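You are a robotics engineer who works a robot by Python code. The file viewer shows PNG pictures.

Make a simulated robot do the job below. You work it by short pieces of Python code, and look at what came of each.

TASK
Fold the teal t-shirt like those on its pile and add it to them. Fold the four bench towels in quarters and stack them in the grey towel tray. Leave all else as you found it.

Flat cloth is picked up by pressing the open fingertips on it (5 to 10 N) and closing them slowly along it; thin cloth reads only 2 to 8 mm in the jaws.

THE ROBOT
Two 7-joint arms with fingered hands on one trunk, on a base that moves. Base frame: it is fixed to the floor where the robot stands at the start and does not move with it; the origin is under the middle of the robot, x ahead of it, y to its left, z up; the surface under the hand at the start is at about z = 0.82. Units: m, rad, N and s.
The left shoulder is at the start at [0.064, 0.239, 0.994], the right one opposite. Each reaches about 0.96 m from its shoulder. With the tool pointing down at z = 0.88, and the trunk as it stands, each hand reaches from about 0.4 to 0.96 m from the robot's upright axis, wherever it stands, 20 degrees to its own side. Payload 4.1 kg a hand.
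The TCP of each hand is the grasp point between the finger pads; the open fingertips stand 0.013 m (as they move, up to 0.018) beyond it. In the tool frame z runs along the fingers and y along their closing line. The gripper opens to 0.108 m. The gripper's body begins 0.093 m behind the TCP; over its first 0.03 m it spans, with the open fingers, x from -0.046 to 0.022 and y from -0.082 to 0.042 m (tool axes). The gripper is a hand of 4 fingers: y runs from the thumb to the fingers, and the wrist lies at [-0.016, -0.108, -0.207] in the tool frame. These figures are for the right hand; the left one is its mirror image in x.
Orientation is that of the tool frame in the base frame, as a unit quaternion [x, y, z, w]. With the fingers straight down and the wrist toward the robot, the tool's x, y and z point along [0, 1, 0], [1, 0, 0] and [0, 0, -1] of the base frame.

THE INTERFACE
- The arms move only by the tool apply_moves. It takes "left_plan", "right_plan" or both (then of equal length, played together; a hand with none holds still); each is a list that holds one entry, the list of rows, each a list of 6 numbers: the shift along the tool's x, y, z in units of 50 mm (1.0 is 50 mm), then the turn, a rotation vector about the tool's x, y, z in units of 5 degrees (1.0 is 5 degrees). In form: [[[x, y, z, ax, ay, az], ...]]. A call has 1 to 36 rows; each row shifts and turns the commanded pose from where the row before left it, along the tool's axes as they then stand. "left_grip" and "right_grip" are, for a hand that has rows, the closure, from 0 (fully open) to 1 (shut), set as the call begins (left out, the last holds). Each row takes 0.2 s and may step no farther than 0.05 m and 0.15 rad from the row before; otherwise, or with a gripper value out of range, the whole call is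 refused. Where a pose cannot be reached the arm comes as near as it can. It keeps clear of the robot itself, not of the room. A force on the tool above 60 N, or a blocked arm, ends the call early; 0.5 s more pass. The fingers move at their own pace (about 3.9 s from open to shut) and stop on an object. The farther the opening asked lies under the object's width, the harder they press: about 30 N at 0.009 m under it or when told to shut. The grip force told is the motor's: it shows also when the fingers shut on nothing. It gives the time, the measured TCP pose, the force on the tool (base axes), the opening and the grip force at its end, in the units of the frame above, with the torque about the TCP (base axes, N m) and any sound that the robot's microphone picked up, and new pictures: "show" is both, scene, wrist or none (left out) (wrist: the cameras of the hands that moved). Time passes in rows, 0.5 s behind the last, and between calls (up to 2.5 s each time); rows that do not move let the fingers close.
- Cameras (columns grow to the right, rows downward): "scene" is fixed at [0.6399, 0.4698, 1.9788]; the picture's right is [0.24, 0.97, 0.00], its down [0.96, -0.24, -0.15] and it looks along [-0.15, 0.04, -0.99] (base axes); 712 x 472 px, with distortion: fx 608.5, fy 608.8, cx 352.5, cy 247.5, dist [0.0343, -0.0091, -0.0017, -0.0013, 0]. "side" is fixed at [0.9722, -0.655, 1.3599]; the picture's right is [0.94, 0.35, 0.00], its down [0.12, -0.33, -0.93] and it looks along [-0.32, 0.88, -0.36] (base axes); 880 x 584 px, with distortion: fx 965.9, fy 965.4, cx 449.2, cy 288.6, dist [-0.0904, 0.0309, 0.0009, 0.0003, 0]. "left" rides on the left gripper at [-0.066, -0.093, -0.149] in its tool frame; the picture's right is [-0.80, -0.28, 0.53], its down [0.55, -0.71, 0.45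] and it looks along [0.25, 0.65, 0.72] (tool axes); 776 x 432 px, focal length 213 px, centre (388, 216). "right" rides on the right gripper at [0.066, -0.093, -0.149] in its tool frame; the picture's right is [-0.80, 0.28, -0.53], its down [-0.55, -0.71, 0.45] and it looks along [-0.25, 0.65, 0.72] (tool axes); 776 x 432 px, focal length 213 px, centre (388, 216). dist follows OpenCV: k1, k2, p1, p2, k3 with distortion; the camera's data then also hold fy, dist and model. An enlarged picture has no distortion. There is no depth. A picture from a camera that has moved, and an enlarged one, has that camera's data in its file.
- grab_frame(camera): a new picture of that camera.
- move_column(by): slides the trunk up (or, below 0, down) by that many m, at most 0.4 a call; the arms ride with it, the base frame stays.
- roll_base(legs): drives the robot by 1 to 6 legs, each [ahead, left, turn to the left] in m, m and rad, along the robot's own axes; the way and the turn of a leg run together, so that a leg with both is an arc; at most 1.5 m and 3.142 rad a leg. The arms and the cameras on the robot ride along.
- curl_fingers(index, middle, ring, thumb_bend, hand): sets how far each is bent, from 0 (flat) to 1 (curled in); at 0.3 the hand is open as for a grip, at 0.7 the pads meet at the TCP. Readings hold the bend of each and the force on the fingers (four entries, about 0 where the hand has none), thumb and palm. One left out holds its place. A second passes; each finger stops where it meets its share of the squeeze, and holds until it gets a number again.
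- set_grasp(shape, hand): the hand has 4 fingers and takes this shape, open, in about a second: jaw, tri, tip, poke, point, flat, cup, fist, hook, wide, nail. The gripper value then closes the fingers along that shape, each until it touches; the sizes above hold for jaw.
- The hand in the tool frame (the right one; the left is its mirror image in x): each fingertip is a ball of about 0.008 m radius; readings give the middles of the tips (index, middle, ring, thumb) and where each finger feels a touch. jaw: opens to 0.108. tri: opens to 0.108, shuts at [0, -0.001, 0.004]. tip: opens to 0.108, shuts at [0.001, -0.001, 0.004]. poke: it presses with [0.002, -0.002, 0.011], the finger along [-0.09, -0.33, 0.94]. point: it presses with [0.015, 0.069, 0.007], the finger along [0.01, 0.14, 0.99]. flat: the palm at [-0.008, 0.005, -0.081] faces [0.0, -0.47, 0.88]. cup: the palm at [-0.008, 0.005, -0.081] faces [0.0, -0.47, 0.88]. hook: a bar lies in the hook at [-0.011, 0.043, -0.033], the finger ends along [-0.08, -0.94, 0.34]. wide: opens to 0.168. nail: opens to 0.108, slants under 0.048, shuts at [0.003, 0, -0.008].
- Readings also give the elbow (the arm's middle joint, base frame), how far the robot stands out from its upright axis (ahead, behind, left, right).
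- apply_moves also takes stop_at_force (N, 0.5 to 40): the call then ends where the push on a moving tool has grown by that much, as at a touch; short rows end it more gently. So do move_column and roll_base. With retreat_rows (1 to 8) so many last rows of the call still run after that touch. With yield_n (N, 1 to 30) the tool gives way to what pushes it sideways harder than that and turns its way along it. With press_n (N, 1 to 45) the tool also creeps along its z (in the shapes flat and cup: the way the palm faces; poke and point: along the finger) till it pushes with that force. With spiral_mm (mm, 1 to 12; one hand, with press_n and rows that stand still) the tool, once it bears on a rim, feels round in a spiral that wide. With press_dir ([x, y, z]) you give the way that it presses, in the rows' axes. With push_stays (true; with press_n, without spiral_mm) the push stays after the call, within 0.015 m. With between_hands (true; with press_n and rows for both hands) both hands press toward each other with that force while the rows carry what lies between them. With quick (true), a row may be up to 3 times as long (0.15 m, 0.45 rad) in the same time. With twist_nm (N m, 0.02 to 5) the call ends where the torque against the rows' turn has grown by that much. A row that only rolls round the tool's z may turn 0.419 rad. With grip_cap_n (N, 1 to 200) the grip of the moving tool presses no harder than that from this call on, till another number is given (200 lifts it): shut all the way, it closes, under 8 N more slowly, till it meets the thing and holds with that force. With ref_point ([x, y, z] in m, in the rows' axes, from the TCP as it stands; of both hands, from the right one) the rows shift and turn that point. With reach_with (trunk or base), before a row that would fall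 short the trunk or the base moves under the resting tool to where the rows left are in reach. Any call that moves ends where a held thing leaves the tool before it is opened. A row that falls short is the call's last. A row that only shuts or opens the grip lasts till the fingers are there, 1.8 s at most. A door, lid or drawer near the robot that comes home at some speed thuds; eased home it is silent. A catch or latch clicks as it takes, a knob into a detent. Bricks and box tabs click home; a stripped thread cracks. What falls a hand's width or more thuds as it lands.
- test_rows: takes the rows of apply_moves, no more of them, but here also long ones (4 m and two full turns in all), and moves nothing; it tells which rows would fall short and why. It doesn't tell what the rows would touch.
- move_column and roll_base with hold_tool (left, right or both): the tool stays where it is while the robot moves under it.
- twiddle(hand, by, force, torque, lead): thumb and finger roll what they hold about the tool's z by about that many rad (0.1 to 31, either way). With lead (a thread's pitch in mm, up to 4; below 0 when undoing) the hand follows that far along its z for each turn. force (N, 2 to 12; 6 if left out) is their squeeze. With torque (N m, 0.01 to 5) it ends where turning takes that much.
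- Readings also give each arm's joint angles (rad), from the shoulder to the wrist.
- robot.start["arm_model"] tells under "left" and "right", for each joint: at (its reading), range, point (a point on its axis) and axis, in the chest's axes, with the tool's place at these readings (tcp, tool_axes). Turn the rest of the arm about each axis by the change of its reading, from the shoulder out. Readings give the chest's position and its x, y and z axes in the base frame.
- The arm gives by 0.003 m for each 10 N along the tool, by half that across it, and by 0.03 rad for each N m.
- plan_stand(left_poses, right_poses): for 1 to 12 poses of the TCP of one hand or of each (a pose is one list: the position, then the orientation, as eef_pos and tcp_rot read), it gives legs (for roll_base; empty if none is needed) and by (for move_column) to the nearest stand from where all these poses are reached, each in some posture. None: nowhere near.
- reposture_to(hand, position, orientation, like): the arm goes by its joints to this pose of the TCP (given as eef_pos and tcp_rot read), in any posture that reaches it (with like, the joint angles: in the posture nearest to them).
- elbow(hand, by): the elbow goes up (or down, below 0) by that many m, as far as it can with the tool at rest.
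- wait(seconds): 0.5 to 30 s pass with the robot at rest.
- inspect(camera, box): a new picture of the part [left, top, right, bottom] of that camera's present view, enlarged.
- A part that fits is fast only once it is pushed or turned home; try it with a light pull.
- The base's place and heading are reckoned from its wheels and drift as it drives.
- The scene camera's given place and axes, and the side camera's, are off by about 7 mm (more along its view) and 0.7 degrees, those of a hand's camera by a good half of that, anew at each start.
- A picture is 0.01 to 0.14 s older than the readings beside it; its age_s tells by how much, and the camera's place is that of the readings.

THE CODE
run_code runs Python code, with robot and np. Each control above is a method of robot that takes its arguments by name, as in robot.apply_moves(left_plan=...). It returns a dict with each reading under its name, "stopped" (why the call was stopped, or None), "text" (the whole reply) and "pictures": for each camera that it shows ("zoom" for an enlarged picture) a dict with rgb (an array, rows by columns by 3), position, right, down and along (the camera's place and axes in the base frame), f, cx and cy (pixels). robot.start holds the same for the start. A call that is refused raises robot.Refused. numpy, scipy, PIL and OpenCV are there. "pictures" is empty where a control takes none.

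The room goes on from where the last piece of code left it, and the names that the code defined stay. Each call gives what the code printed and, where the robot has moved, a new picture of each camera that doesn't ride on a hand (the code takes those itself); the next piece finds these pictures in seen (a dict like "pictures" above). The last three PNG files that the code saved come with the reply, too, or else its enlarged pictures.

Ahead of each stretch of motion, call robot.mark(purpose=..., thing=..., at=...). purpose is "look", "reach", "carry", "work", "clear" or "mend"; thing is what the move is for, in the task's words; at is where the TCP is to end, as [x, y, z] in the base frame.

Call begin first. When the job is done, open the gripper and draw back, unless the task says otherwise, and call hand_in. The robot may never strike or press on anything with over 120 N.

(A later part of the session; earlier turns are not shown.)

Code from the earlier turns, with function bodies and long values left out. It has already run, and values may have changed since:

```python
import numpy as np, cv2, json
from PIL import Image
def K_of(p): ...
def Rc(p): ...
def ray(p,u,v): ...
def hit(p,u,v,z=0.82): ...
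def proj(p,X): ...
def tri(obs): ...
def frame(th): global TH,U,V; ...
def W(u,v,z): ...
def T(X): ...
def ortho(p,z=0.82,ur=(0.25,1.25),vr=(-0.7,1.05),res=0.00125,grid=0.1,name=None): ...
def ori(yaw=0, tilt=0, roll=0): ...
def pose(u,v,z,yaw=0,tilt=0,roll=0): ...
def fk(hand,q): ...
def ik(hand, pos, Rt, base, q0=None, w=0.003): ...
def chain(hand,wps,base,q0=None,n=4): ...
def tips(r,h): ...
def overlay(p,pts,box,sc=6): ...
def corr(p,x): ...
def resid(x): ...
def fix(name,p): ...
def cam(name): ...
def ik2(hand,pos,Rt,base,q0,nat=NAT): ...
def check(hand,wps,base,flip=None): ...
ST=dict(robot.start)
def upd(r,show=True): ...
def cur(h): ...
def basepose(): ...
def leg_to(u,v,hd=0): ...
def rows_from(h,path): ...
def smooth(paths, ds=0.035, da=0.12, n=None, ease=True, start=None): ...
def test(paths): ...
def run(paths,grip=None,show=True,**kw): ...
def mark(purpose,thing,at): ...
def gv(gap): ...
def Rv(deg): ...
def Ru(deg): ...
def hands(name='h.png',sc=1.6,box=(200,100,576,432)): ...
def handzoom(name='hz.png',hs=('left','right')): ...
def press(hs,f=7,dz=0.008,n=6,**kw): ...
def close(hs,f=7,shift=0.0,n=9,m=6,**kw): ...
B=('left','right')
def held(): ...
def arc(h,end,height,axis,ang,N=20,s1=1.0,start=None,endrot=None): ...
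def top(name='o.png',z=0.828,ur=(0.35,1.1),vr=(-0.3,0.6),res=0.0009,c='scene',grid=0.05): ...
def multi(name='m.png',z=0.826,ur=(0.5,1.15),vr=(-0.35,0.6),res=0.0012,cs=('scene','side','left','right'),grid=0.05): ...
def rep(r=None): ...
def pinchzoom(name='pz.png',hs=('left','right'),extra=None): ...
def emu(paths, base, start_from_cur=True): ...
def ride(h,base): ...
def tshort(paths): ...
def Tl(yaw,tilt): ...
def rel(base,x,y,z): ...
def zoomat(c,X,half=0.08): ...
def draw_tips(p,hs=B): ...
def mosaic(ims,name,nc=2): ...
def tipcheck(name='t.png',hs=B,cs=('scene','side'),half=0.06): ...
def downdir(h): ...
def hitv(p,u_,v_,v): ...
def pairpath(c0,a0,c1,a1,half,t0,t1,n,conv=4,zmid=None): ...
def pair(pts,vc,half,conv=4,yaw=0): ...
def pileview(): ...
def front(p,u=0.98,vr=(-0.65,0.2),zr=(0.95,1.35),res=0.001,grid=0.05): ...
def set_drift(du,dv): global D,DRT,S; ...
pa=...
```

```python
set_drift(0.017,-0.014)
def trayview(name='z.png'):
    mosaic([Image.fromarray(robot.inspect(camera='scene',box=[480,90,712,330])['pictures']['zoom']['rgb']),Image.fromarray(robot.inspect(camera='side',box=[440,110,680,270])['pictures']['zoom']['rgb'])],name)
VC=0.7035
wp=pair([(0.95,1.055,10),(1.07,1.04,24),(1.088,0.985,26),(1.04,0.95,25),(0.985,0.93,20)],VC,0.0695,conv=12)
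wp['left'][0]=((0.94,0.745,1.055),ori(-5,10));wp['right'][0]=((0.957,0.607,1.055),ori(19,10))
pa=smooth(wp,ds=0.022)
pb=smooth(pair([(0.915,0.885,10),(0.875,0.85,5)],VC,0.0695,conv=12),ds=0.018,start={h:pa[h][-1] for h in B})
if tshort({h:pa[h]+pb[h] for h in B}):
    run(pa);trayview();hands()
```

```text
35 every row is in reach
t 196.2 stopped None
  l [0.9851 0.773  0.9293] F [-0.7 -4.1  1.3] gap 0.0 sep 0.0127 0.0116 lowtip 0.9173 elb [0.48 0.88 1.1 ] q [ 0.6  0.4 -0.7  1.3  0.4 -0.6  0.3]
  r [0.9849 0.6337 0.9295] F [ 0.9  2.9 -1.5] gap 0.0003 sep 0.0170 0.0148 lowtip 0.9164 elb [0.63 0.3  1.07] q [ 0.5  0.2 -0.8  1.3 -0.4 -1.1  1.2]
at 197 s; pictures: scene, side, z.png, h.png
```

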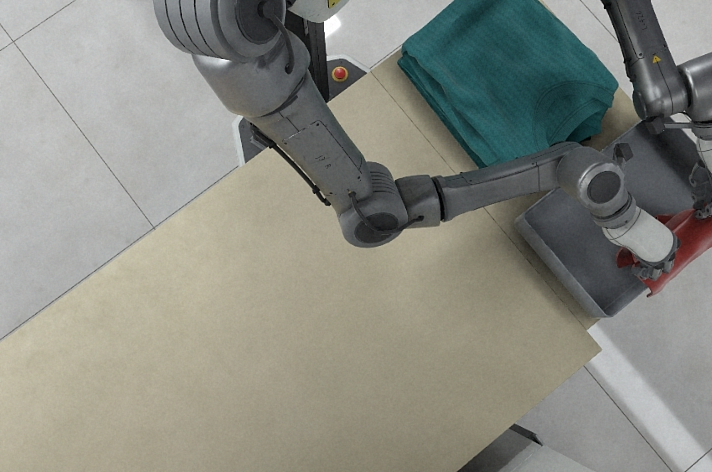

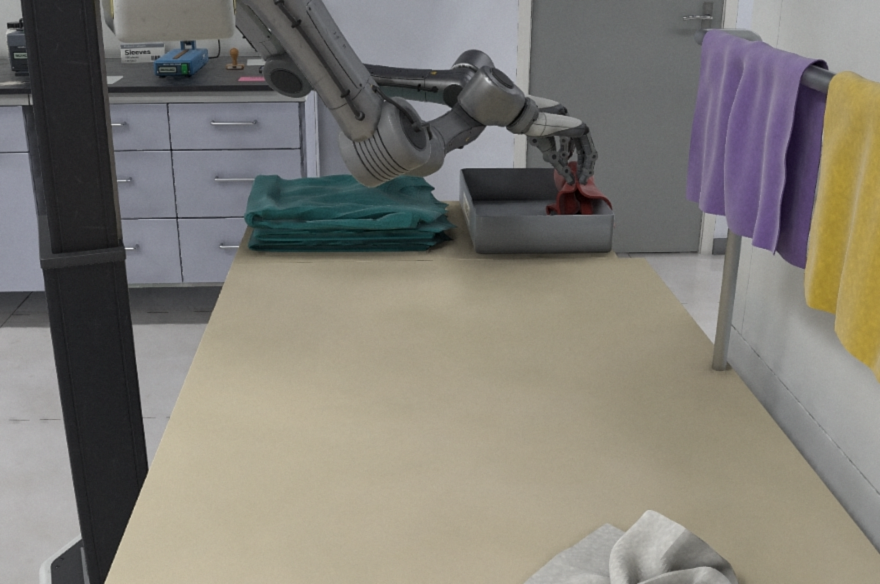

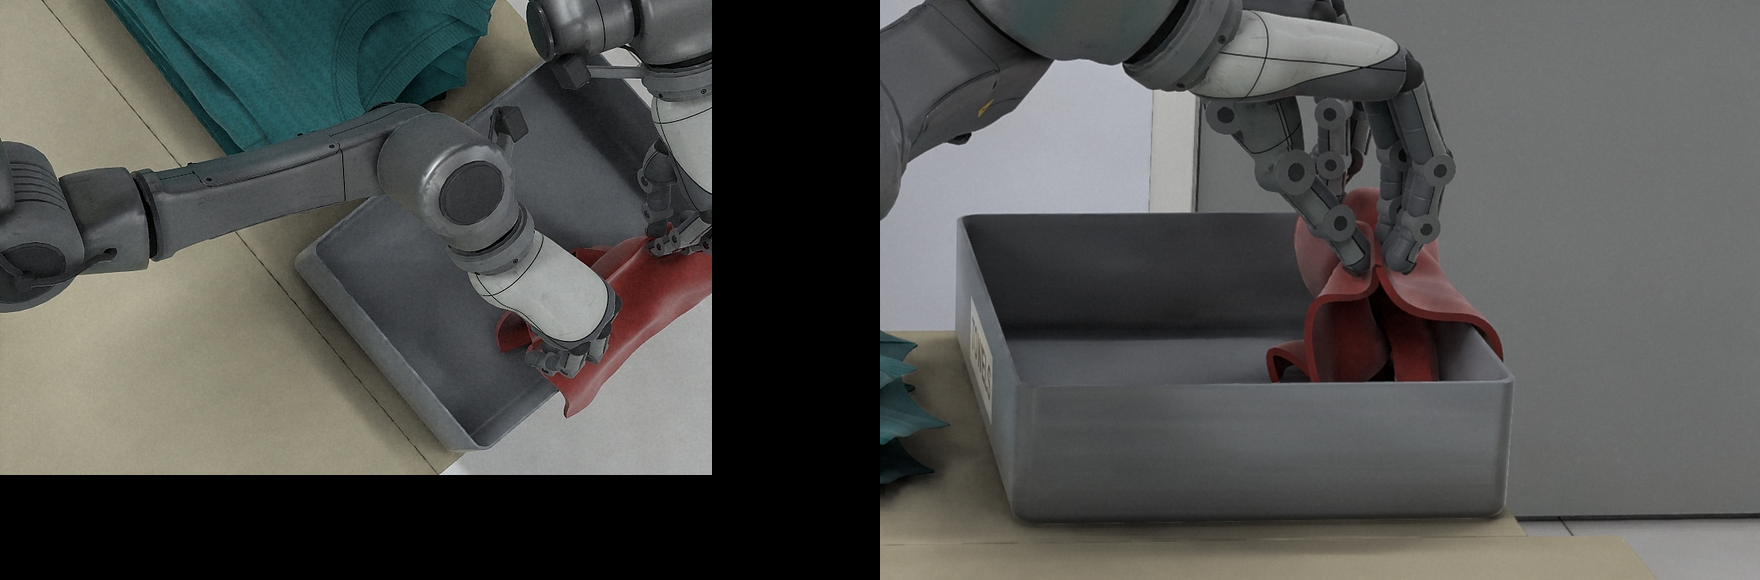

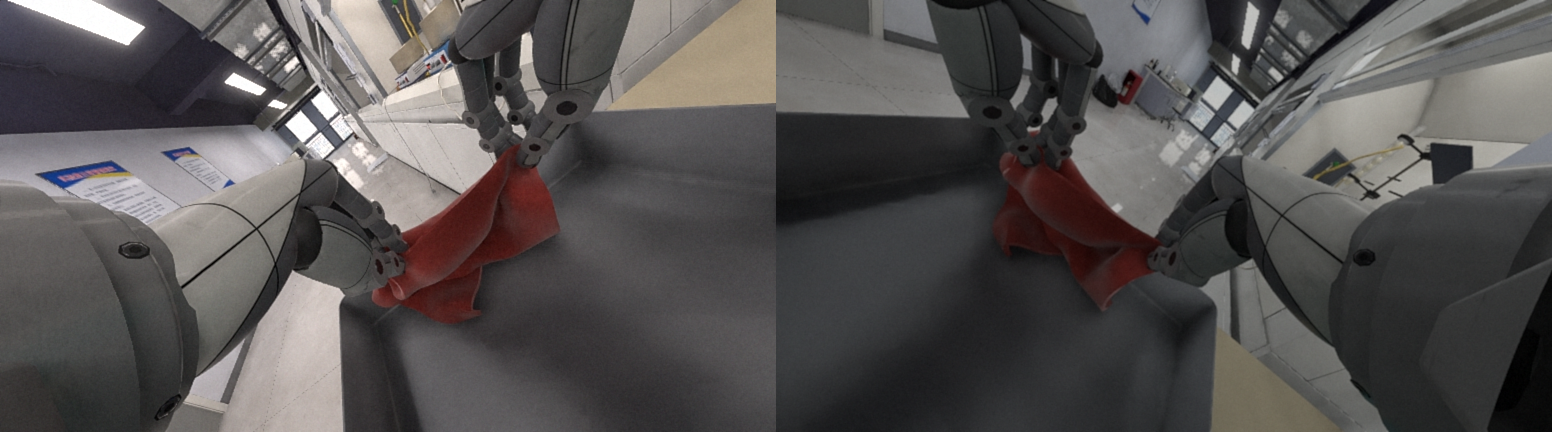

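```python
mark('mend','red bench towel',(1.12,0.773,1.07))
pa=smooth(pair([(0.995,1.02,18),(1.03,1.095,22),(1.12,1.085,30)],VC,0.0695,conv=12),ds=0.024)
pb=smooth(pair([(1.12,0.98,30),(1.05,0.95,28)],VC,0.0695,conv=12),ds=0.022,start={h:pa[h][-1] for h in B})
if tshort({h:pa[h]+pb[h] for h in B}):
    run(pa);hands();Image.fromarray(robot.inspect(camera='side',box=[540,60,740,260])['pictures']['zoom']['rgb']).save('z.png')
```

```text
25 every row is in reach
t 200.7 stopped None
  l [1.1213 0.7728 1.0856] F [ 0.4 -2.9  4. ] gap 0.0 sep 0.0127 0.0116 lowtip 1.0731 elb [0.59 0.86 1.2 ] q [ 0.9  0.3 -0.7  1.1  0.6 -0.5  0.3]
  r [1.1208 0.6333 1.0862] F [-1.1  1.8 -0.6] gap 0.0 sep 0.0180 0.0148 lowtip 1.0724 elb [0.72 0.31 1.15] q [ 0.8  0.3 -0.7  1.2 -0.3 -1.   1.1]
at 202 s; pictures: scene, side, h.png, z.png
```

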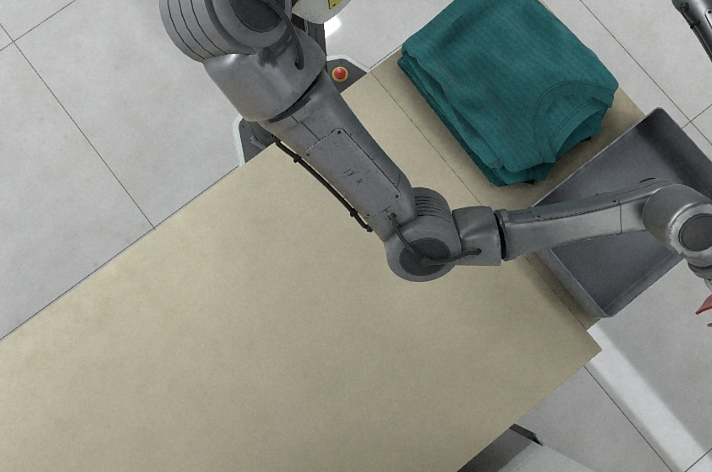

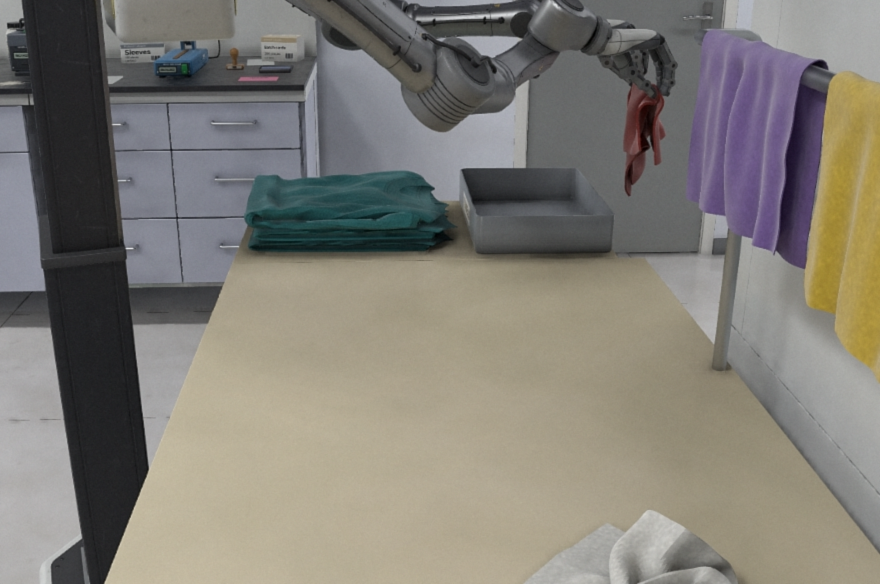

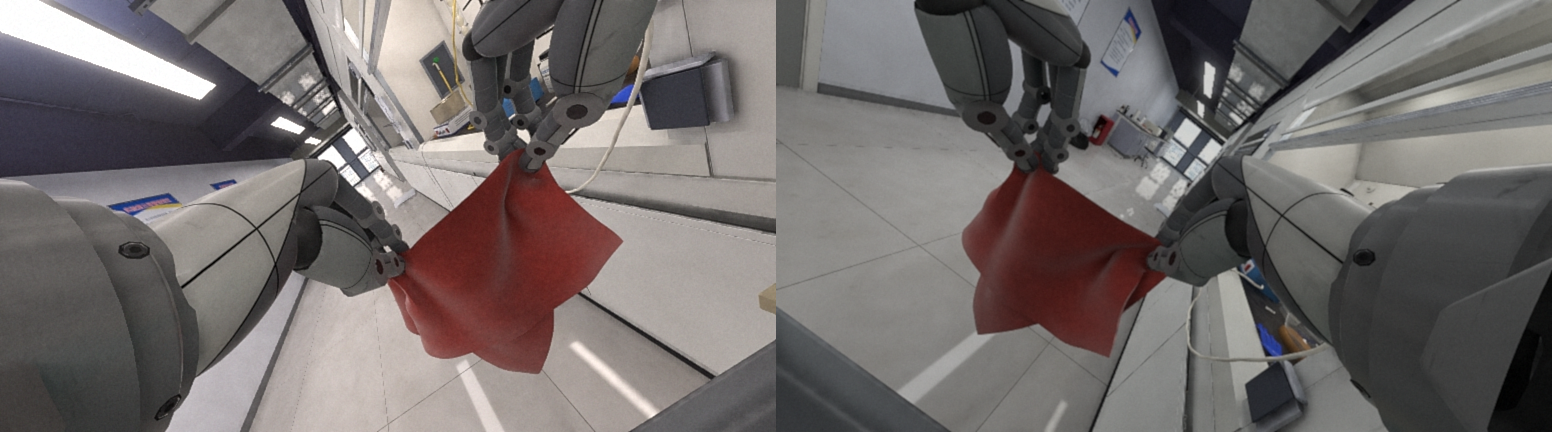

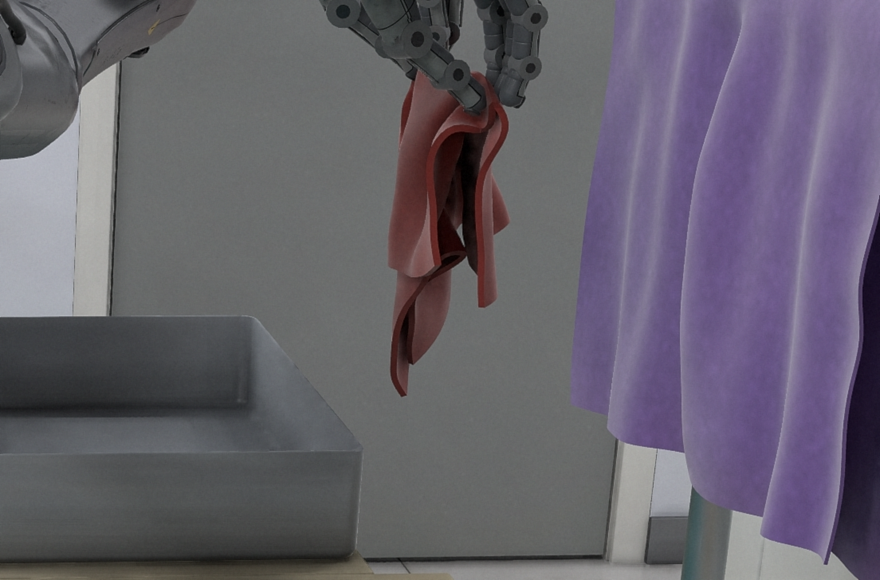

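```python
mark('mend','red bench towel',(0.66,0.40,0.85))
def pairv(pts,half,conv=12,yaw=0):
    out={'left':[],'right':[]}
    for p in pts:
        u,v,z,t=p[:4];y=p[4] if len(p)>4 else yaw;d=np.array([-np.sin(np.radians(y)),np.cos(np.radians(y)),0])
        out['left'].append((np.array([u,v,z])+half*d,ori(y-conv,t)));out['right'].append((np.array([u,v,z])-half*d,ori(y+conv,t)))
    return out
pa=smooth(pairv([(1.04,0.62,1.13,24),(0.93,0.39,1.10,15),(0.89,0.35,1.02,15),(0.80,0.35,0.965,15),(0.72,0.35,0.90,20),(0.665,0.35,0.85,22)],0.0695),ds=0.032)
if tshort(pa):
    run(pa);top(z=0.83,ur=(0.5,1.05),vr=(0.05,0.65),res=0.0007);hands();Image.fromarray(robot.inspect(camera='side',box=[330,220,600,380])['pictures']['zoom']['rgb']).save('z.png')
```

```text
28 every row is in reach
t 208.8 stopped None
  l [0.6651 0.4169 0.8506] F [4.2 0.3 9.8] gap 0.0 sep 0.0127 0.0116 lowtip 0.8385 elb [0.36 0.78 1.02] q [ 0.3  0.2 -1.6  1.6 -0.8 -1.1  1.4]
  r [0.6631 0.2818 0.849 ] F [-0.6  1.3  0.6] gap 0.0 sep 0.0168 0.0148 lowtip 0.8357 elb [0.19 0.13 1.1 ] q [-0.8  0.2 -0.3  2.  -0.8 -0.3  0.9]
at 209 s; pictures: scene, side, o.png, h.png, z.png
```

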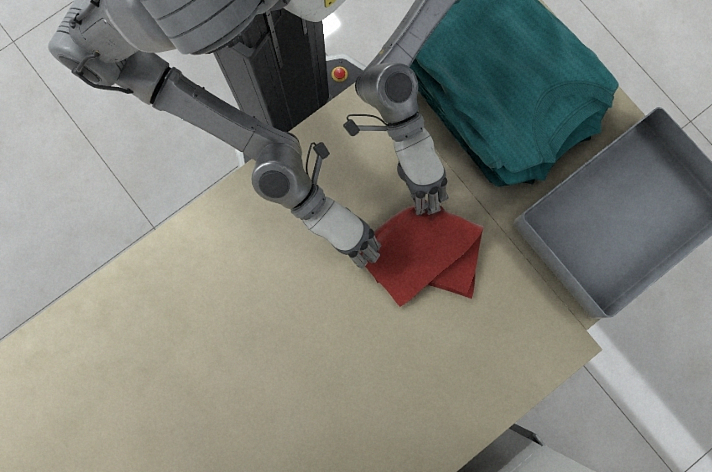

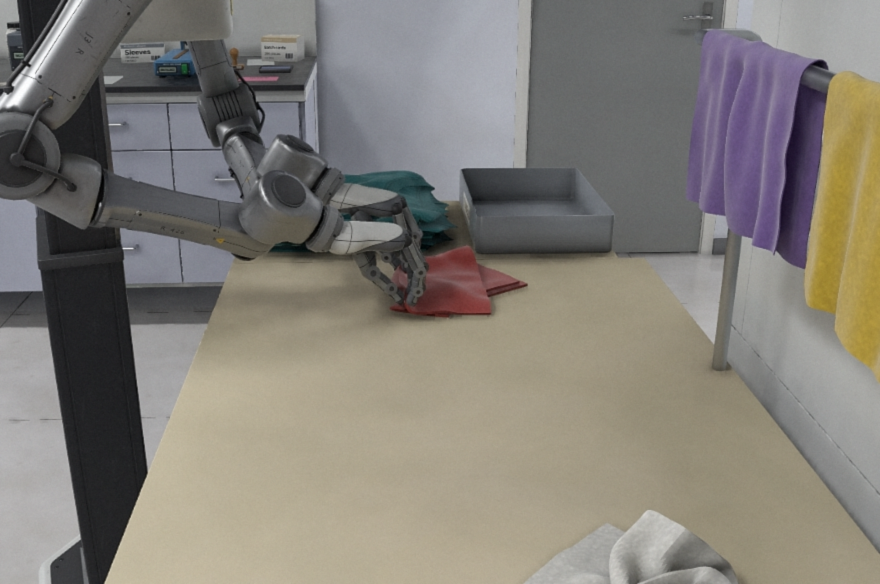

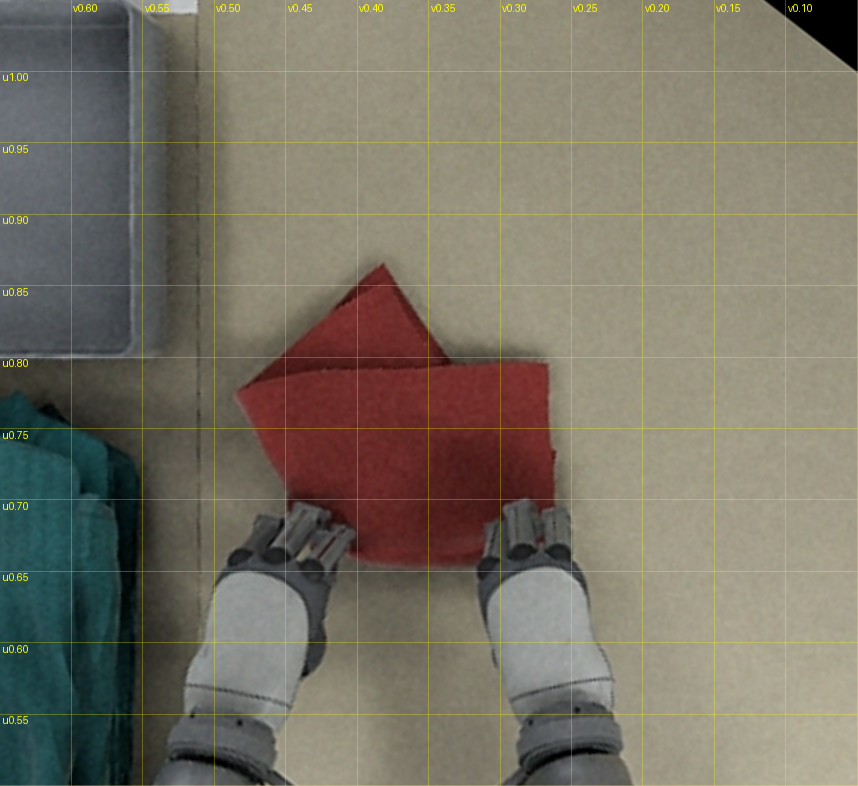

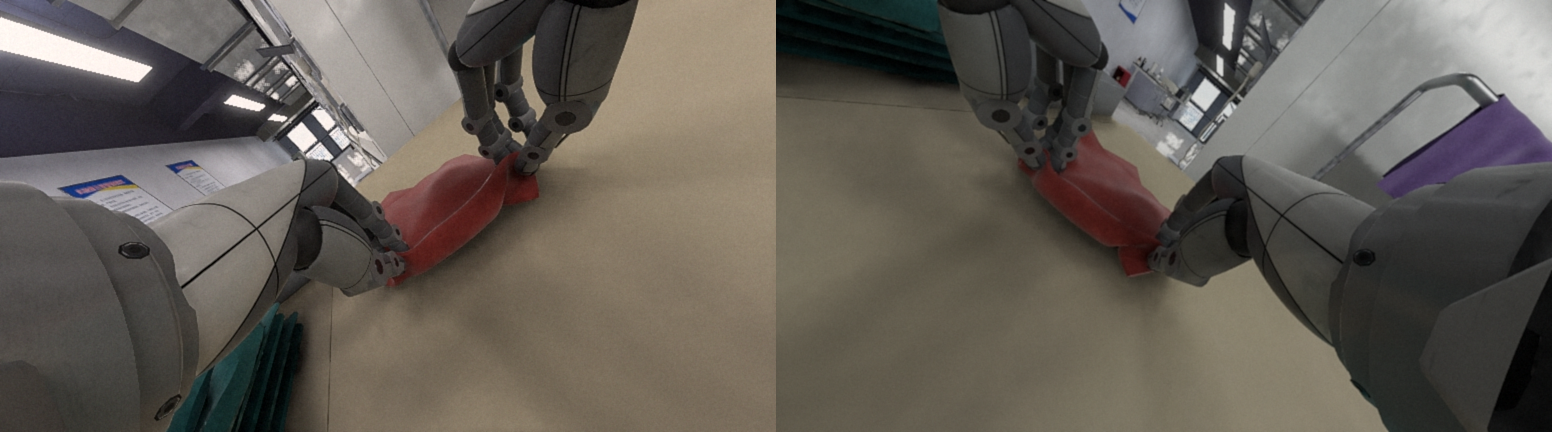

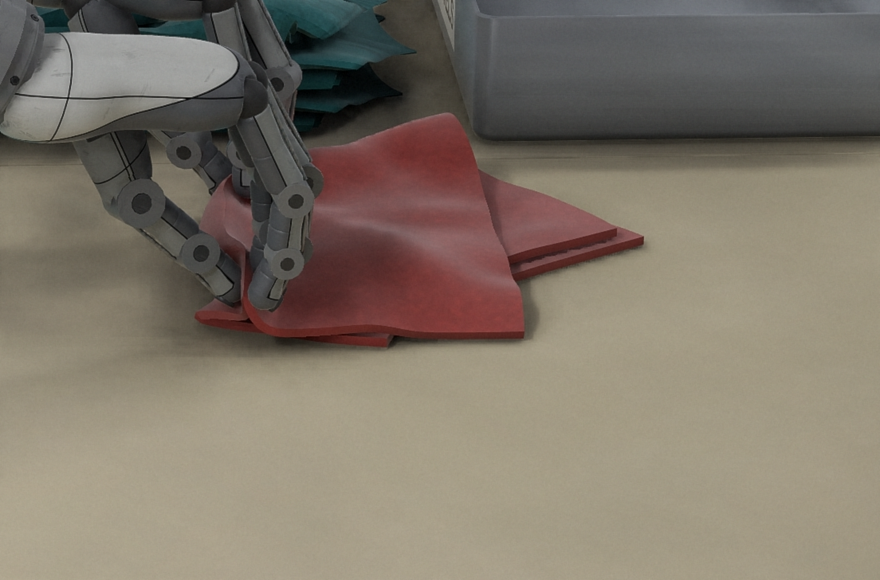

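```python
pa=smooth({'left':[((0.663,0.417,0.856),ori(-12,20))],'right':[((0.662,0.282,0.853),ori(12,20))]},n=4,ease=False)
pb=smooth({'left':[((0.65,0.42,0.885),ori(-12,10)),((0.68,0.45,0.95),ori(-20,0)),((0.70,0.48,0.99),ori(-30,0)),((0.70,0.49,1.0),ori(-35,0))],
 'right':[((0.65,0.28,0.885),ori(14,10)),((0.73,0.275,0.91),ori(55,0)),((0.779,0.288,0.875),ori(88,0)),((0.781,0.289,0.846),ori(90,0))]},ds=0.028,da=0.13,start={h:pa[h][-1] for h in B})
pa={h:pa[h]+pb[h] for h in B}
if tshort(pa):
    run(pa,grip={'left':gv(0.024),'right':gv(0.022)})
    ps=multi(z=0.827,ur=(0.55,1.0),vr=(0.1,0.6),res=0.0006,cs=('scene','left'));handzoom(hs=('right',))
```

```text
19 every row is in reach
t 213.7 stopped None
  l [0.7009 0.4907 0.997 ] F [0.3 1.  2.3] gap 0.0239 sep 0.0394 0.0406 lowtip 0.9846 elb [0.47 0.85 1.08] q [ 0.6  0.3 -1.2  2.2  0.3 -1.5  0.7]
  r [0.7818 0.2893 0.8458] F [0.6 0.7 0.9] gap 0.0234 sep 0.0389 0.0393 lowtip 0.8335 elb [ 0.68 -0.02  1.31] q [ 0.7  1.3 -1.6  2.   1.3 -0.2 -0.5]
at 214 s; pictures: scene, side, m.png, hz.png
```

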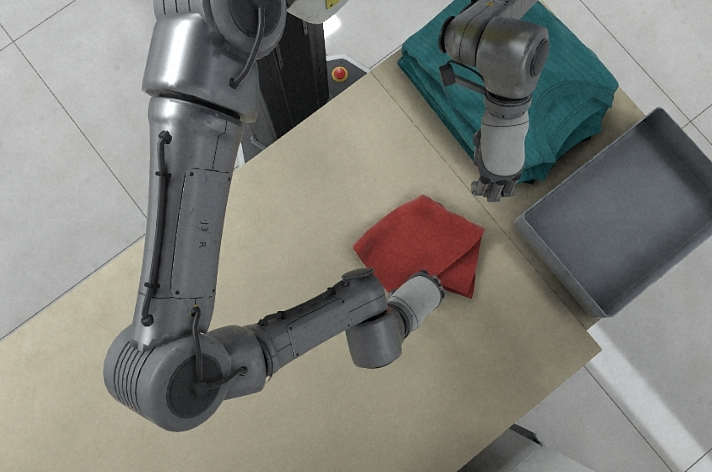

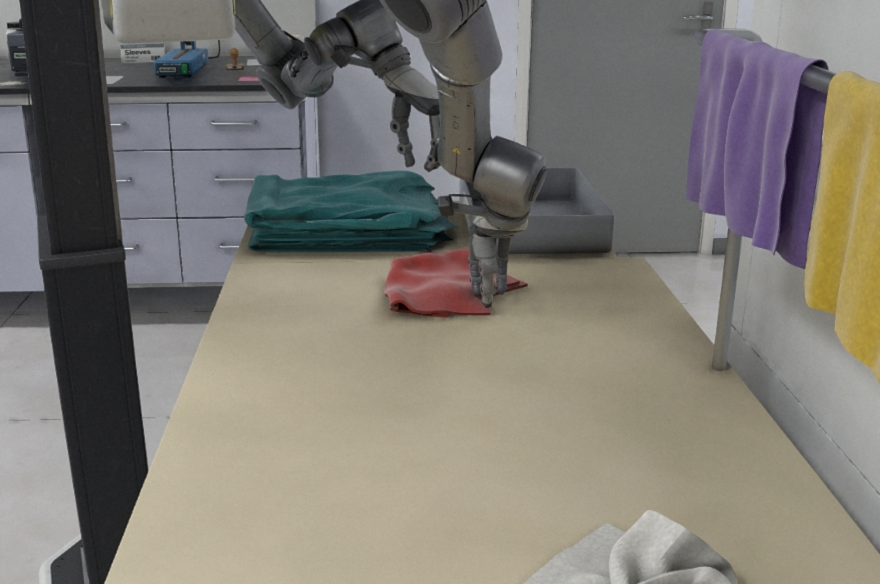

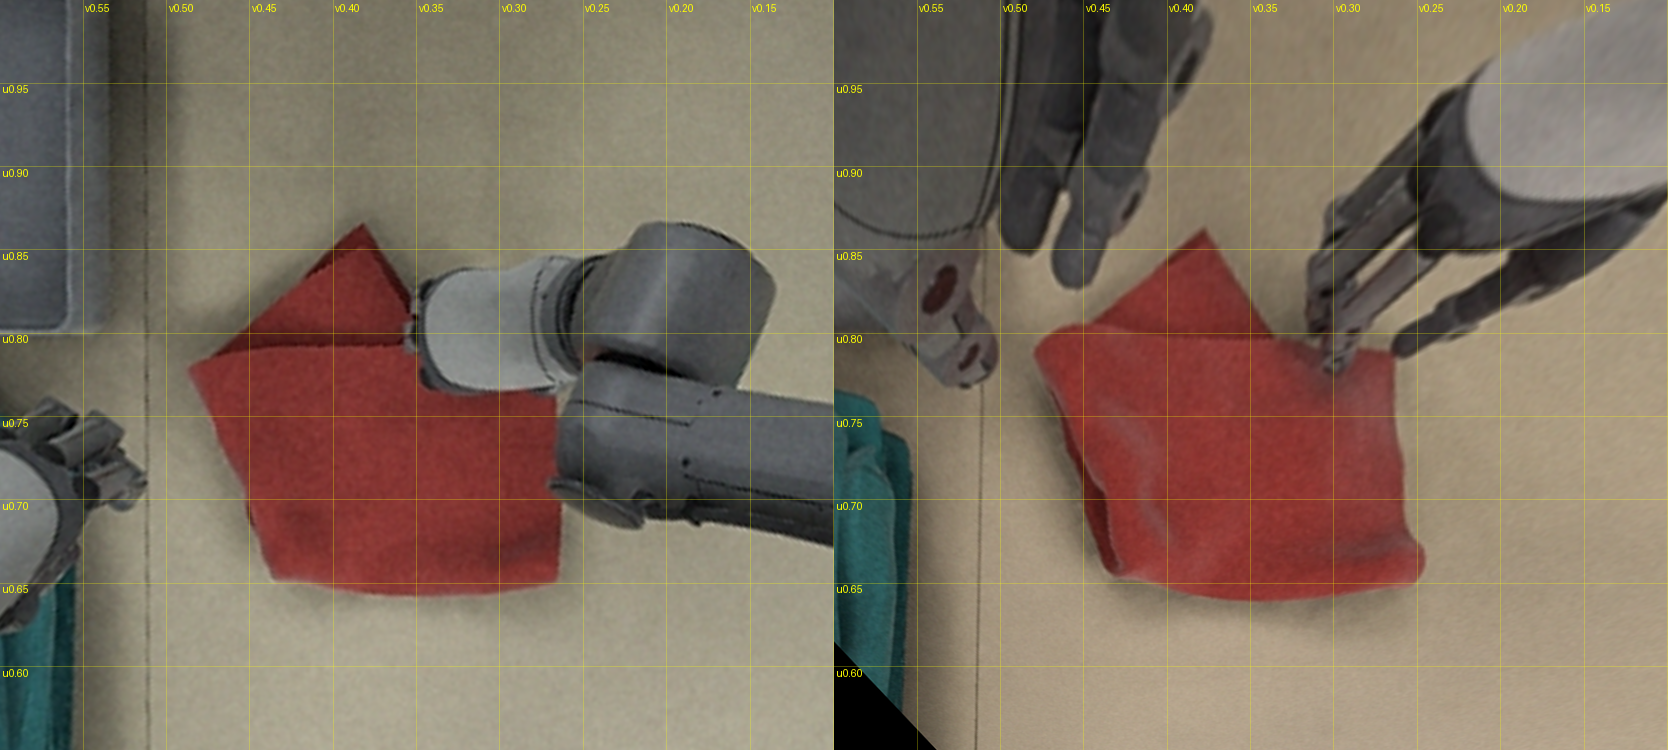

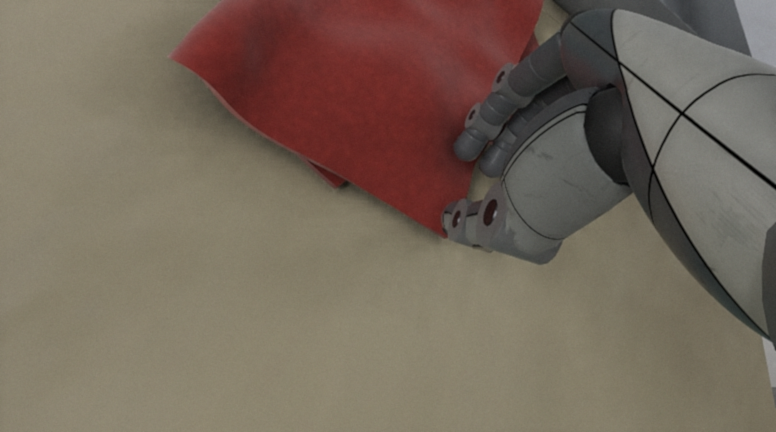

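```python
def press_to(tg,f=8,n=7):
    # tg: {hand:(pos,Rot)}; reach it in 2-3 rows, then keep pressing
    pa=smooth({h:[t] for h,t in tg.items()},n=2,ease=False);pa={h:p+[p[-1]]*(n-2) for h,p in pa.items()}
    return run(pa,press_n=f)
press_to({'right':((0.776,0.291,0.836),ori(90))},8)
close(('right',),8,0.008,n=8,m=4)
t=np.array(ST['right_fingertips'])
if max(t[0,1],t[1,1])-t[3,1]>0.007:
    pa=smooth({'right':[((0.765,0.285,0.90),ori(85)),((0.68,0.25,0.985),ori(55)),((0.60,0.15,0.96),ori(25))]},ds=0.028)
    if tshort(pa): run(pa)
top(z=0.83,ur=(0.45,1.0),vr=(0.0,0.65),res=0.0007);hands();Image.fromarray(robot.inspect(camera='side',box=[300,180,600,380])['pictures']['zoom']['rgb']).save('z.png')
```

```text
t 215.6 stopped None
  l [0.7006 0.4907 0.9969] F [0.1 1.  2.4] gap 0.0239 sep 0.0394 0.0406 lowtip 0.9845 elb [0.47 0.85 1.08] q [ 0.6  0.3 -1.2  2.2  0.3 -1.5  0.7]
  r [0.7761 0.2927 0.8354] F [ 0.7 -1.6  8.8] gap 0.0221 sep 0.0380 0.0393 lowtip 0.8233 elb [ 0.67 -0.02  1.3 ] q [ 0.7  1.3 -1.6  2.   1.3 -0.2 -0.5]
t 217.7 stopped None
  l [0.7004 0.4908 0.9976] F [0.5 0.6 2.2] gap 0.0239 sep 0.0394 0.0406 lowtip 0.9852 elb [0.47 0.85 1.08] q [ 0.6  0.3 -1.2  2.2  0.3 -1.5  0.7]
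  r [0.7759 0.2998 0.835 ] F [ 0.4 -1.7  4.9] gap 0.0 sep 0.0067 0.0001 lowtip 0.8221 elb [ 0.67 -0.02  1.29] q [ 0.6  1.3 -1.6  2.   1.2 -0.2 -0.5]
at 218 s; pictures: scene, side, o.png, h.png, z.png
```

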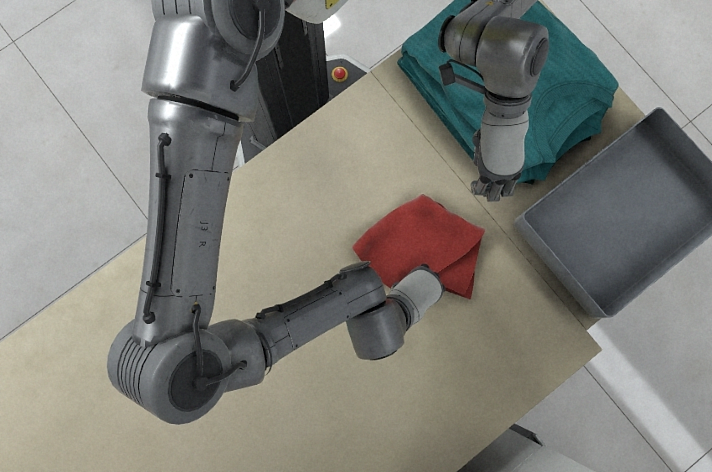

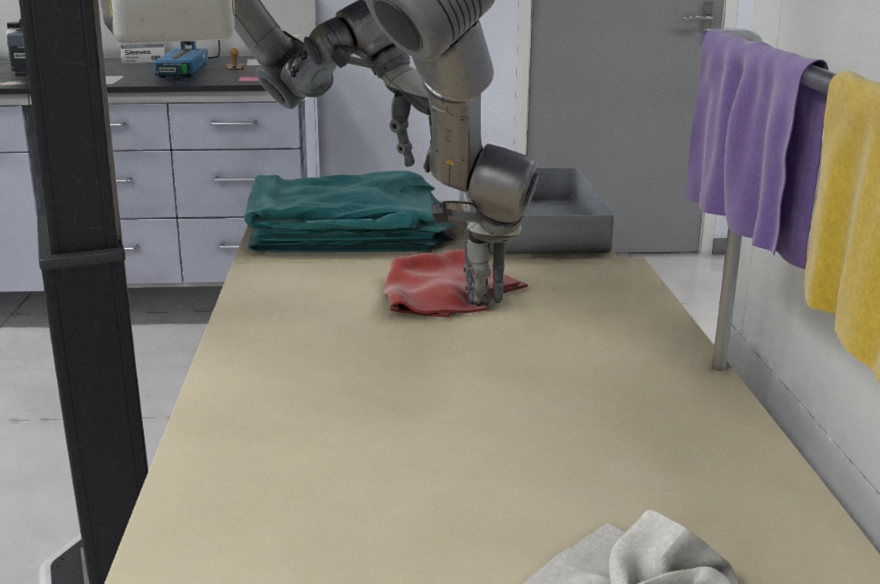

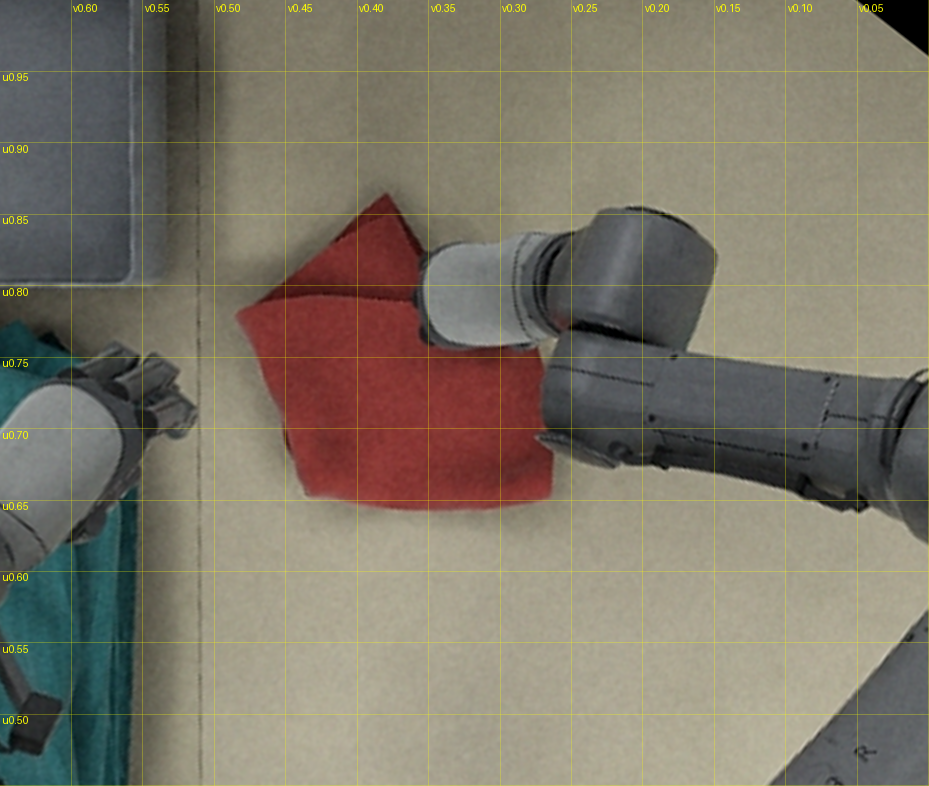

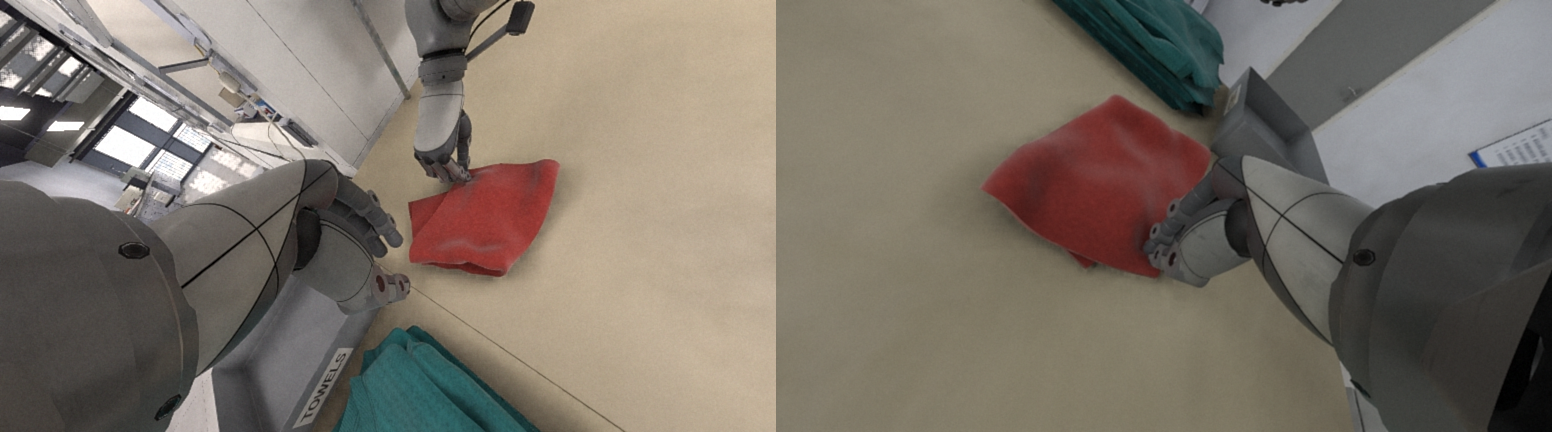

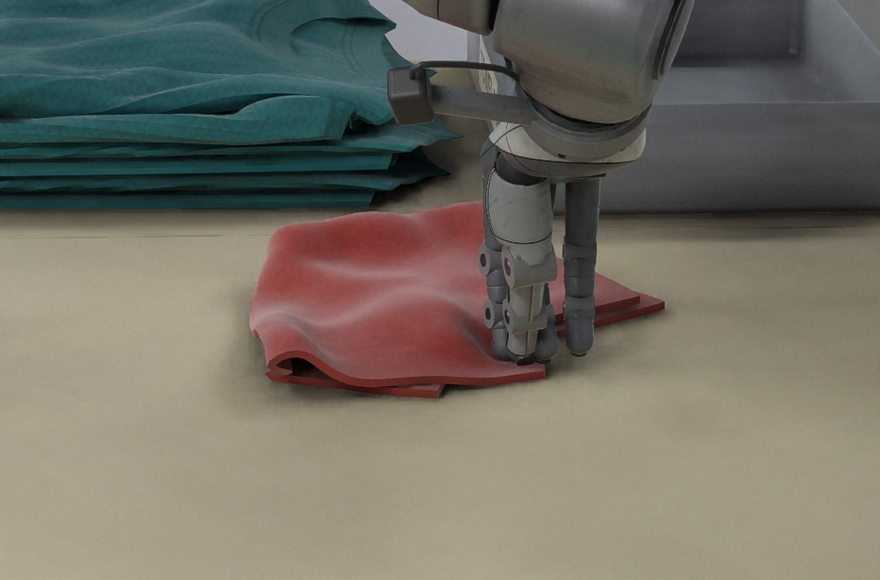

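```python
def holding(h):
    t=np.array(ST[h+'_fingertips']);return (t[0,1]+t[1,1])/2-t[3,1]>0.0075
run(smooth({'right':[((0.772,0.304,0.849),ori(90,3)),((0.768,0.311,0.846),ori(90,4))]},n=7,ease=False),grip={'right':gv(0.038)},show=False)
press_to({'right':((0.768,0.311,0.836),ori(90,4))},10)
print([np.round(T(x),4) for x in tips(ST,'right')])
close(('right',),11,0.0,n=10,m=4)
if holding('right'):
    pa=smooth({'right':[((0.76,0.30,0.90),ori(85)),((0.68,0.25,0.985),ori(55)),((0.60,0.15,0.96),ori(25))]},ds=0.028)
    if tshort(pa): run(pa)
top(z=0.83,ur=(0.45,1.0),vr=(0.0,0.65),res=0.0007);hands();Image.fromarray(robot.inspect(camera='side',box=[300,180,600,380])['pictures']['zoom']['rgb']).save('z.png')
```

```text
t 221.3 stopped None
  l [0.7005 0.4909 0.9972] F [0.5 1.  2.6] gap 0.0239 sep 0.0394 0.0406 lowtip 0.9848 elb [0.47 0.85 1.08] q [ 0.6  0.3 -1.2  2.2  0.3 -1.5  0.7]
  r [0.7672 0.3129 0.8354] F [-0.4 -2.2  9.6] gap 0.0382 sep 0.0540 0.0549 lowtip 0.8227 elb [ 0.68 -0.01  1.29] q [ 0.7  1.2 -1.6  2.   1.3 -0.1 -0.5]
[array([0.759 , 0.3399, 0.8328]), array([0.7765, 0.3407, 0.8336]), array([0.7952, 0.3401, 0.8377]), array([0.7695, 0.2859, 0.8307])]
t 225.8 stopped None
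  l [0.7003 0.4909 0.9975] F [0.5 0.9 2.4] gap 0.0239 sep 0.0394 0.0406 lowtip 0.9851 elb [0.47 0.85 1.08] q [ 0.6  0.3 -1.2  2.2  0.3 -1.5  0.7]
  r [0.7683 0.3137 0.834 ] F [ 2.5 -0.  12.3] gap 0.0026 sep 0.0178 0.0136 lowtip 0.8222 elb [ 0.68 -0.02  1.29] q [ 0.6  1.2 -1.6  2.   1.3 -0.1 -0.5]
14 every row is in reach
t 229.2 stopped None
  l [0.7011 0.4908 0.9971] F [-1.2  0.8  2.8] gap 0.0239 sep 0.0394 0.0406 lowtip 0.9847 elb [0.47 0.85 1.08] q [ 0.6  0.3 -1.2  2.2  0.3 -1.5  0.7]
  r [0.5985 0.1491 0.9566] F [ 1.1  1.6 -0.5] gap 0.0013 sep 0.0169 0.0139 lowtip 0.9434 elb [ 0.29 -0.11  1.33] q [-1.   1.1 -0.2  2.4 -0.2 -0.6  1. ]
at 229 s; pictures: scene, side, o.png, h.png, z.png
```

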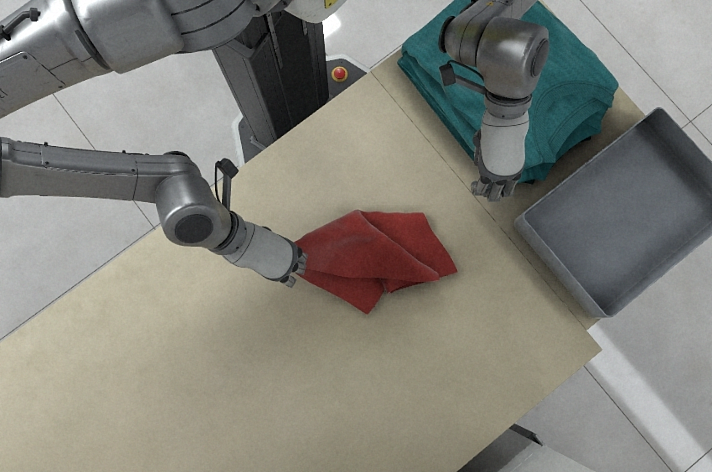

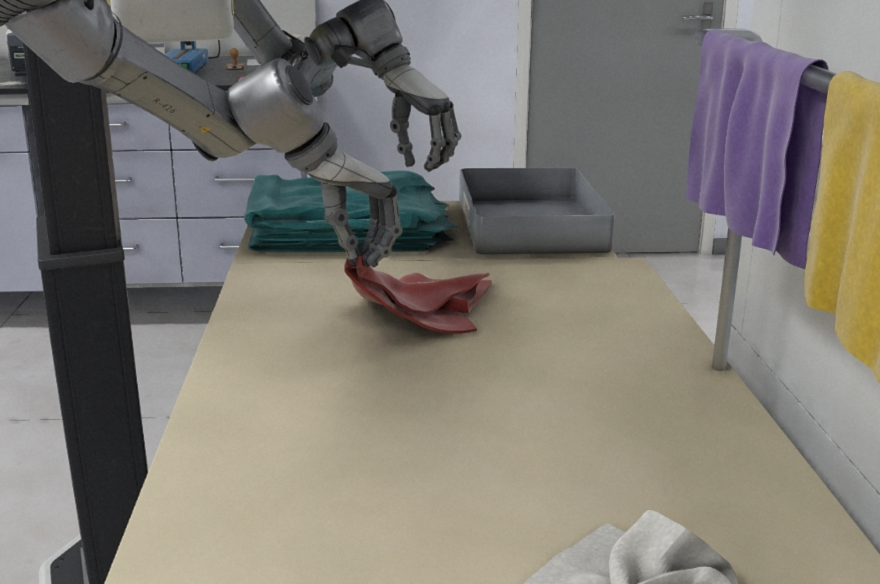

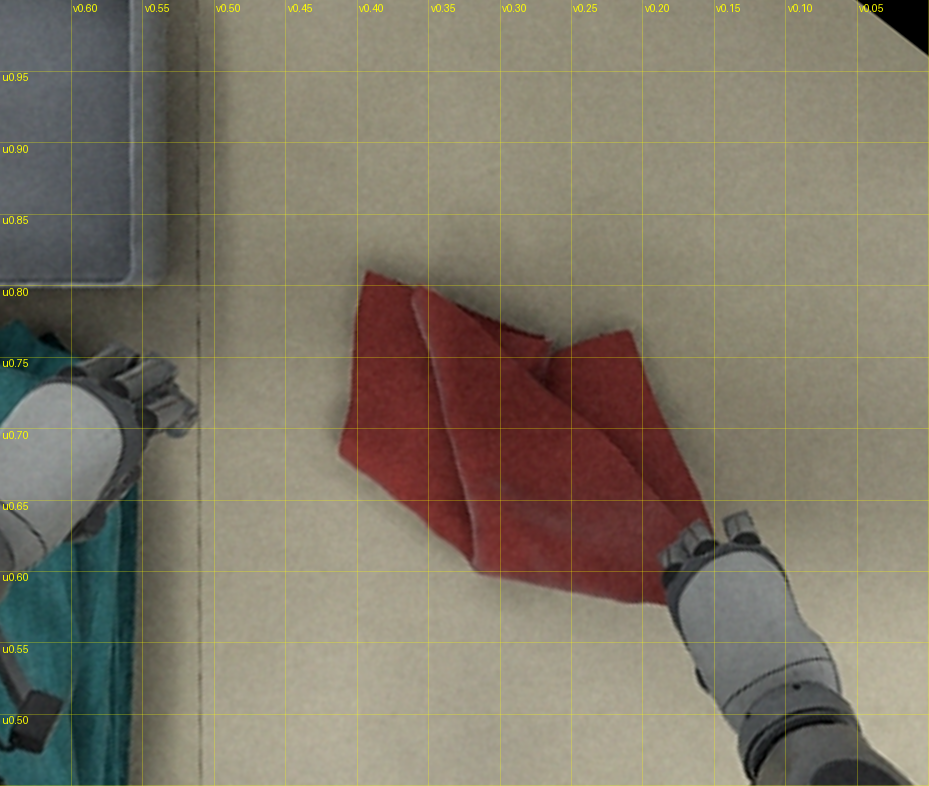

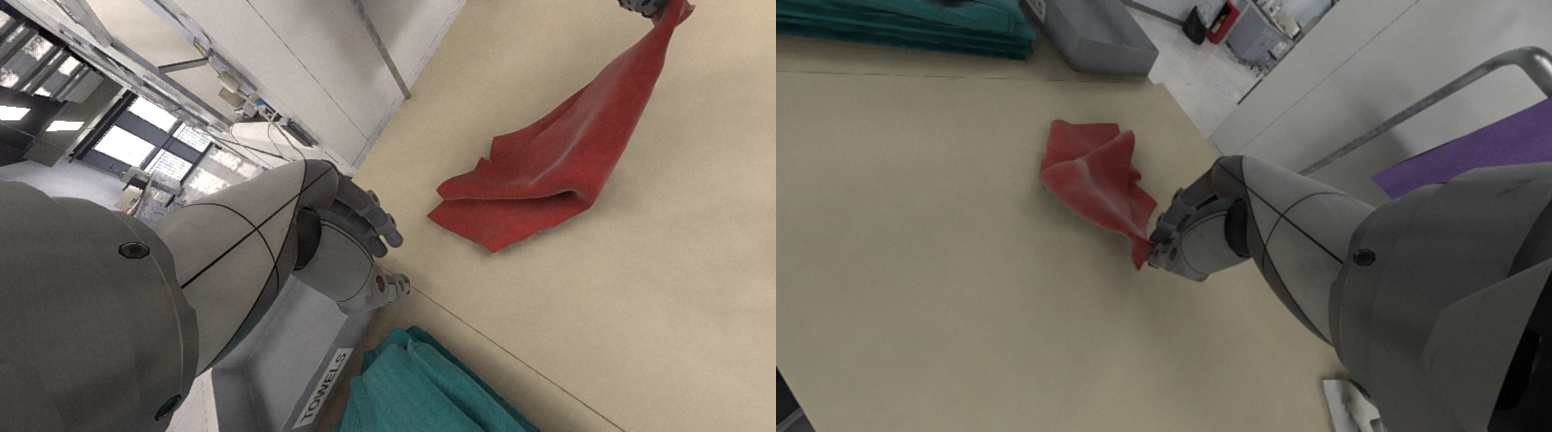

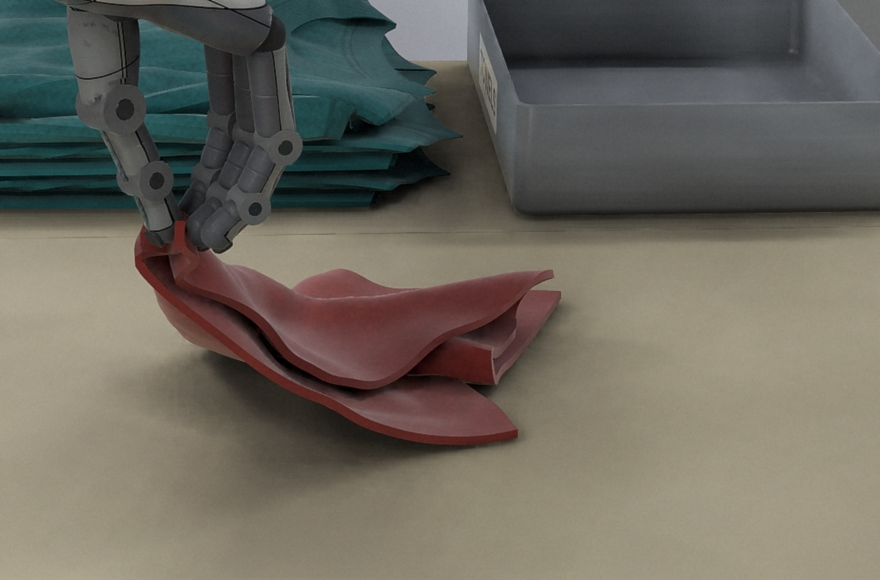

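```python
mark('mend','red bench towel',(0.742,0.228,0.836))
pa=smooth({'left':[((0.735,0.33,0.96),ori(-42)),((0.745,0.232,0.895),ori(-45))],'right':[((0.575,0.135,0.915),ori(38)),((0.558,0.125,0.865),ori(48))]},ds=0.03)
pb=smooth({'left':[((0.742,0.228,0.836),ori(-45))],'right':[((0.558,0.125,0.865),ori(48))]},start={h:pa[h][-1] for h in B})
if tshort({h:pa[h]+pb[h] for h in B}):
    run(pa,grip={'left':gv(0.034),'right':1})
    ps=multi(z=0.827,ur=(0.5,0.95),vr=(0.05,0.5),res=0.0006,cs=('scene','left'));hands()
    Image.fromarray(robot.inspect(camera='side',box=[280,200,580,400])['pictures']['zoom']['rgb']).save('z.png')
```

```text
15 left hand would fall short: row 15 (row 15: the arm would meet the robot's body; short by 0.019 m and 0.0 rad; the last pose is in reach with the trunk moved by -0.05 m; with reach_with the robot looks for a place from which the rows are in reach)
at 229 s; pictures: scene, side
```

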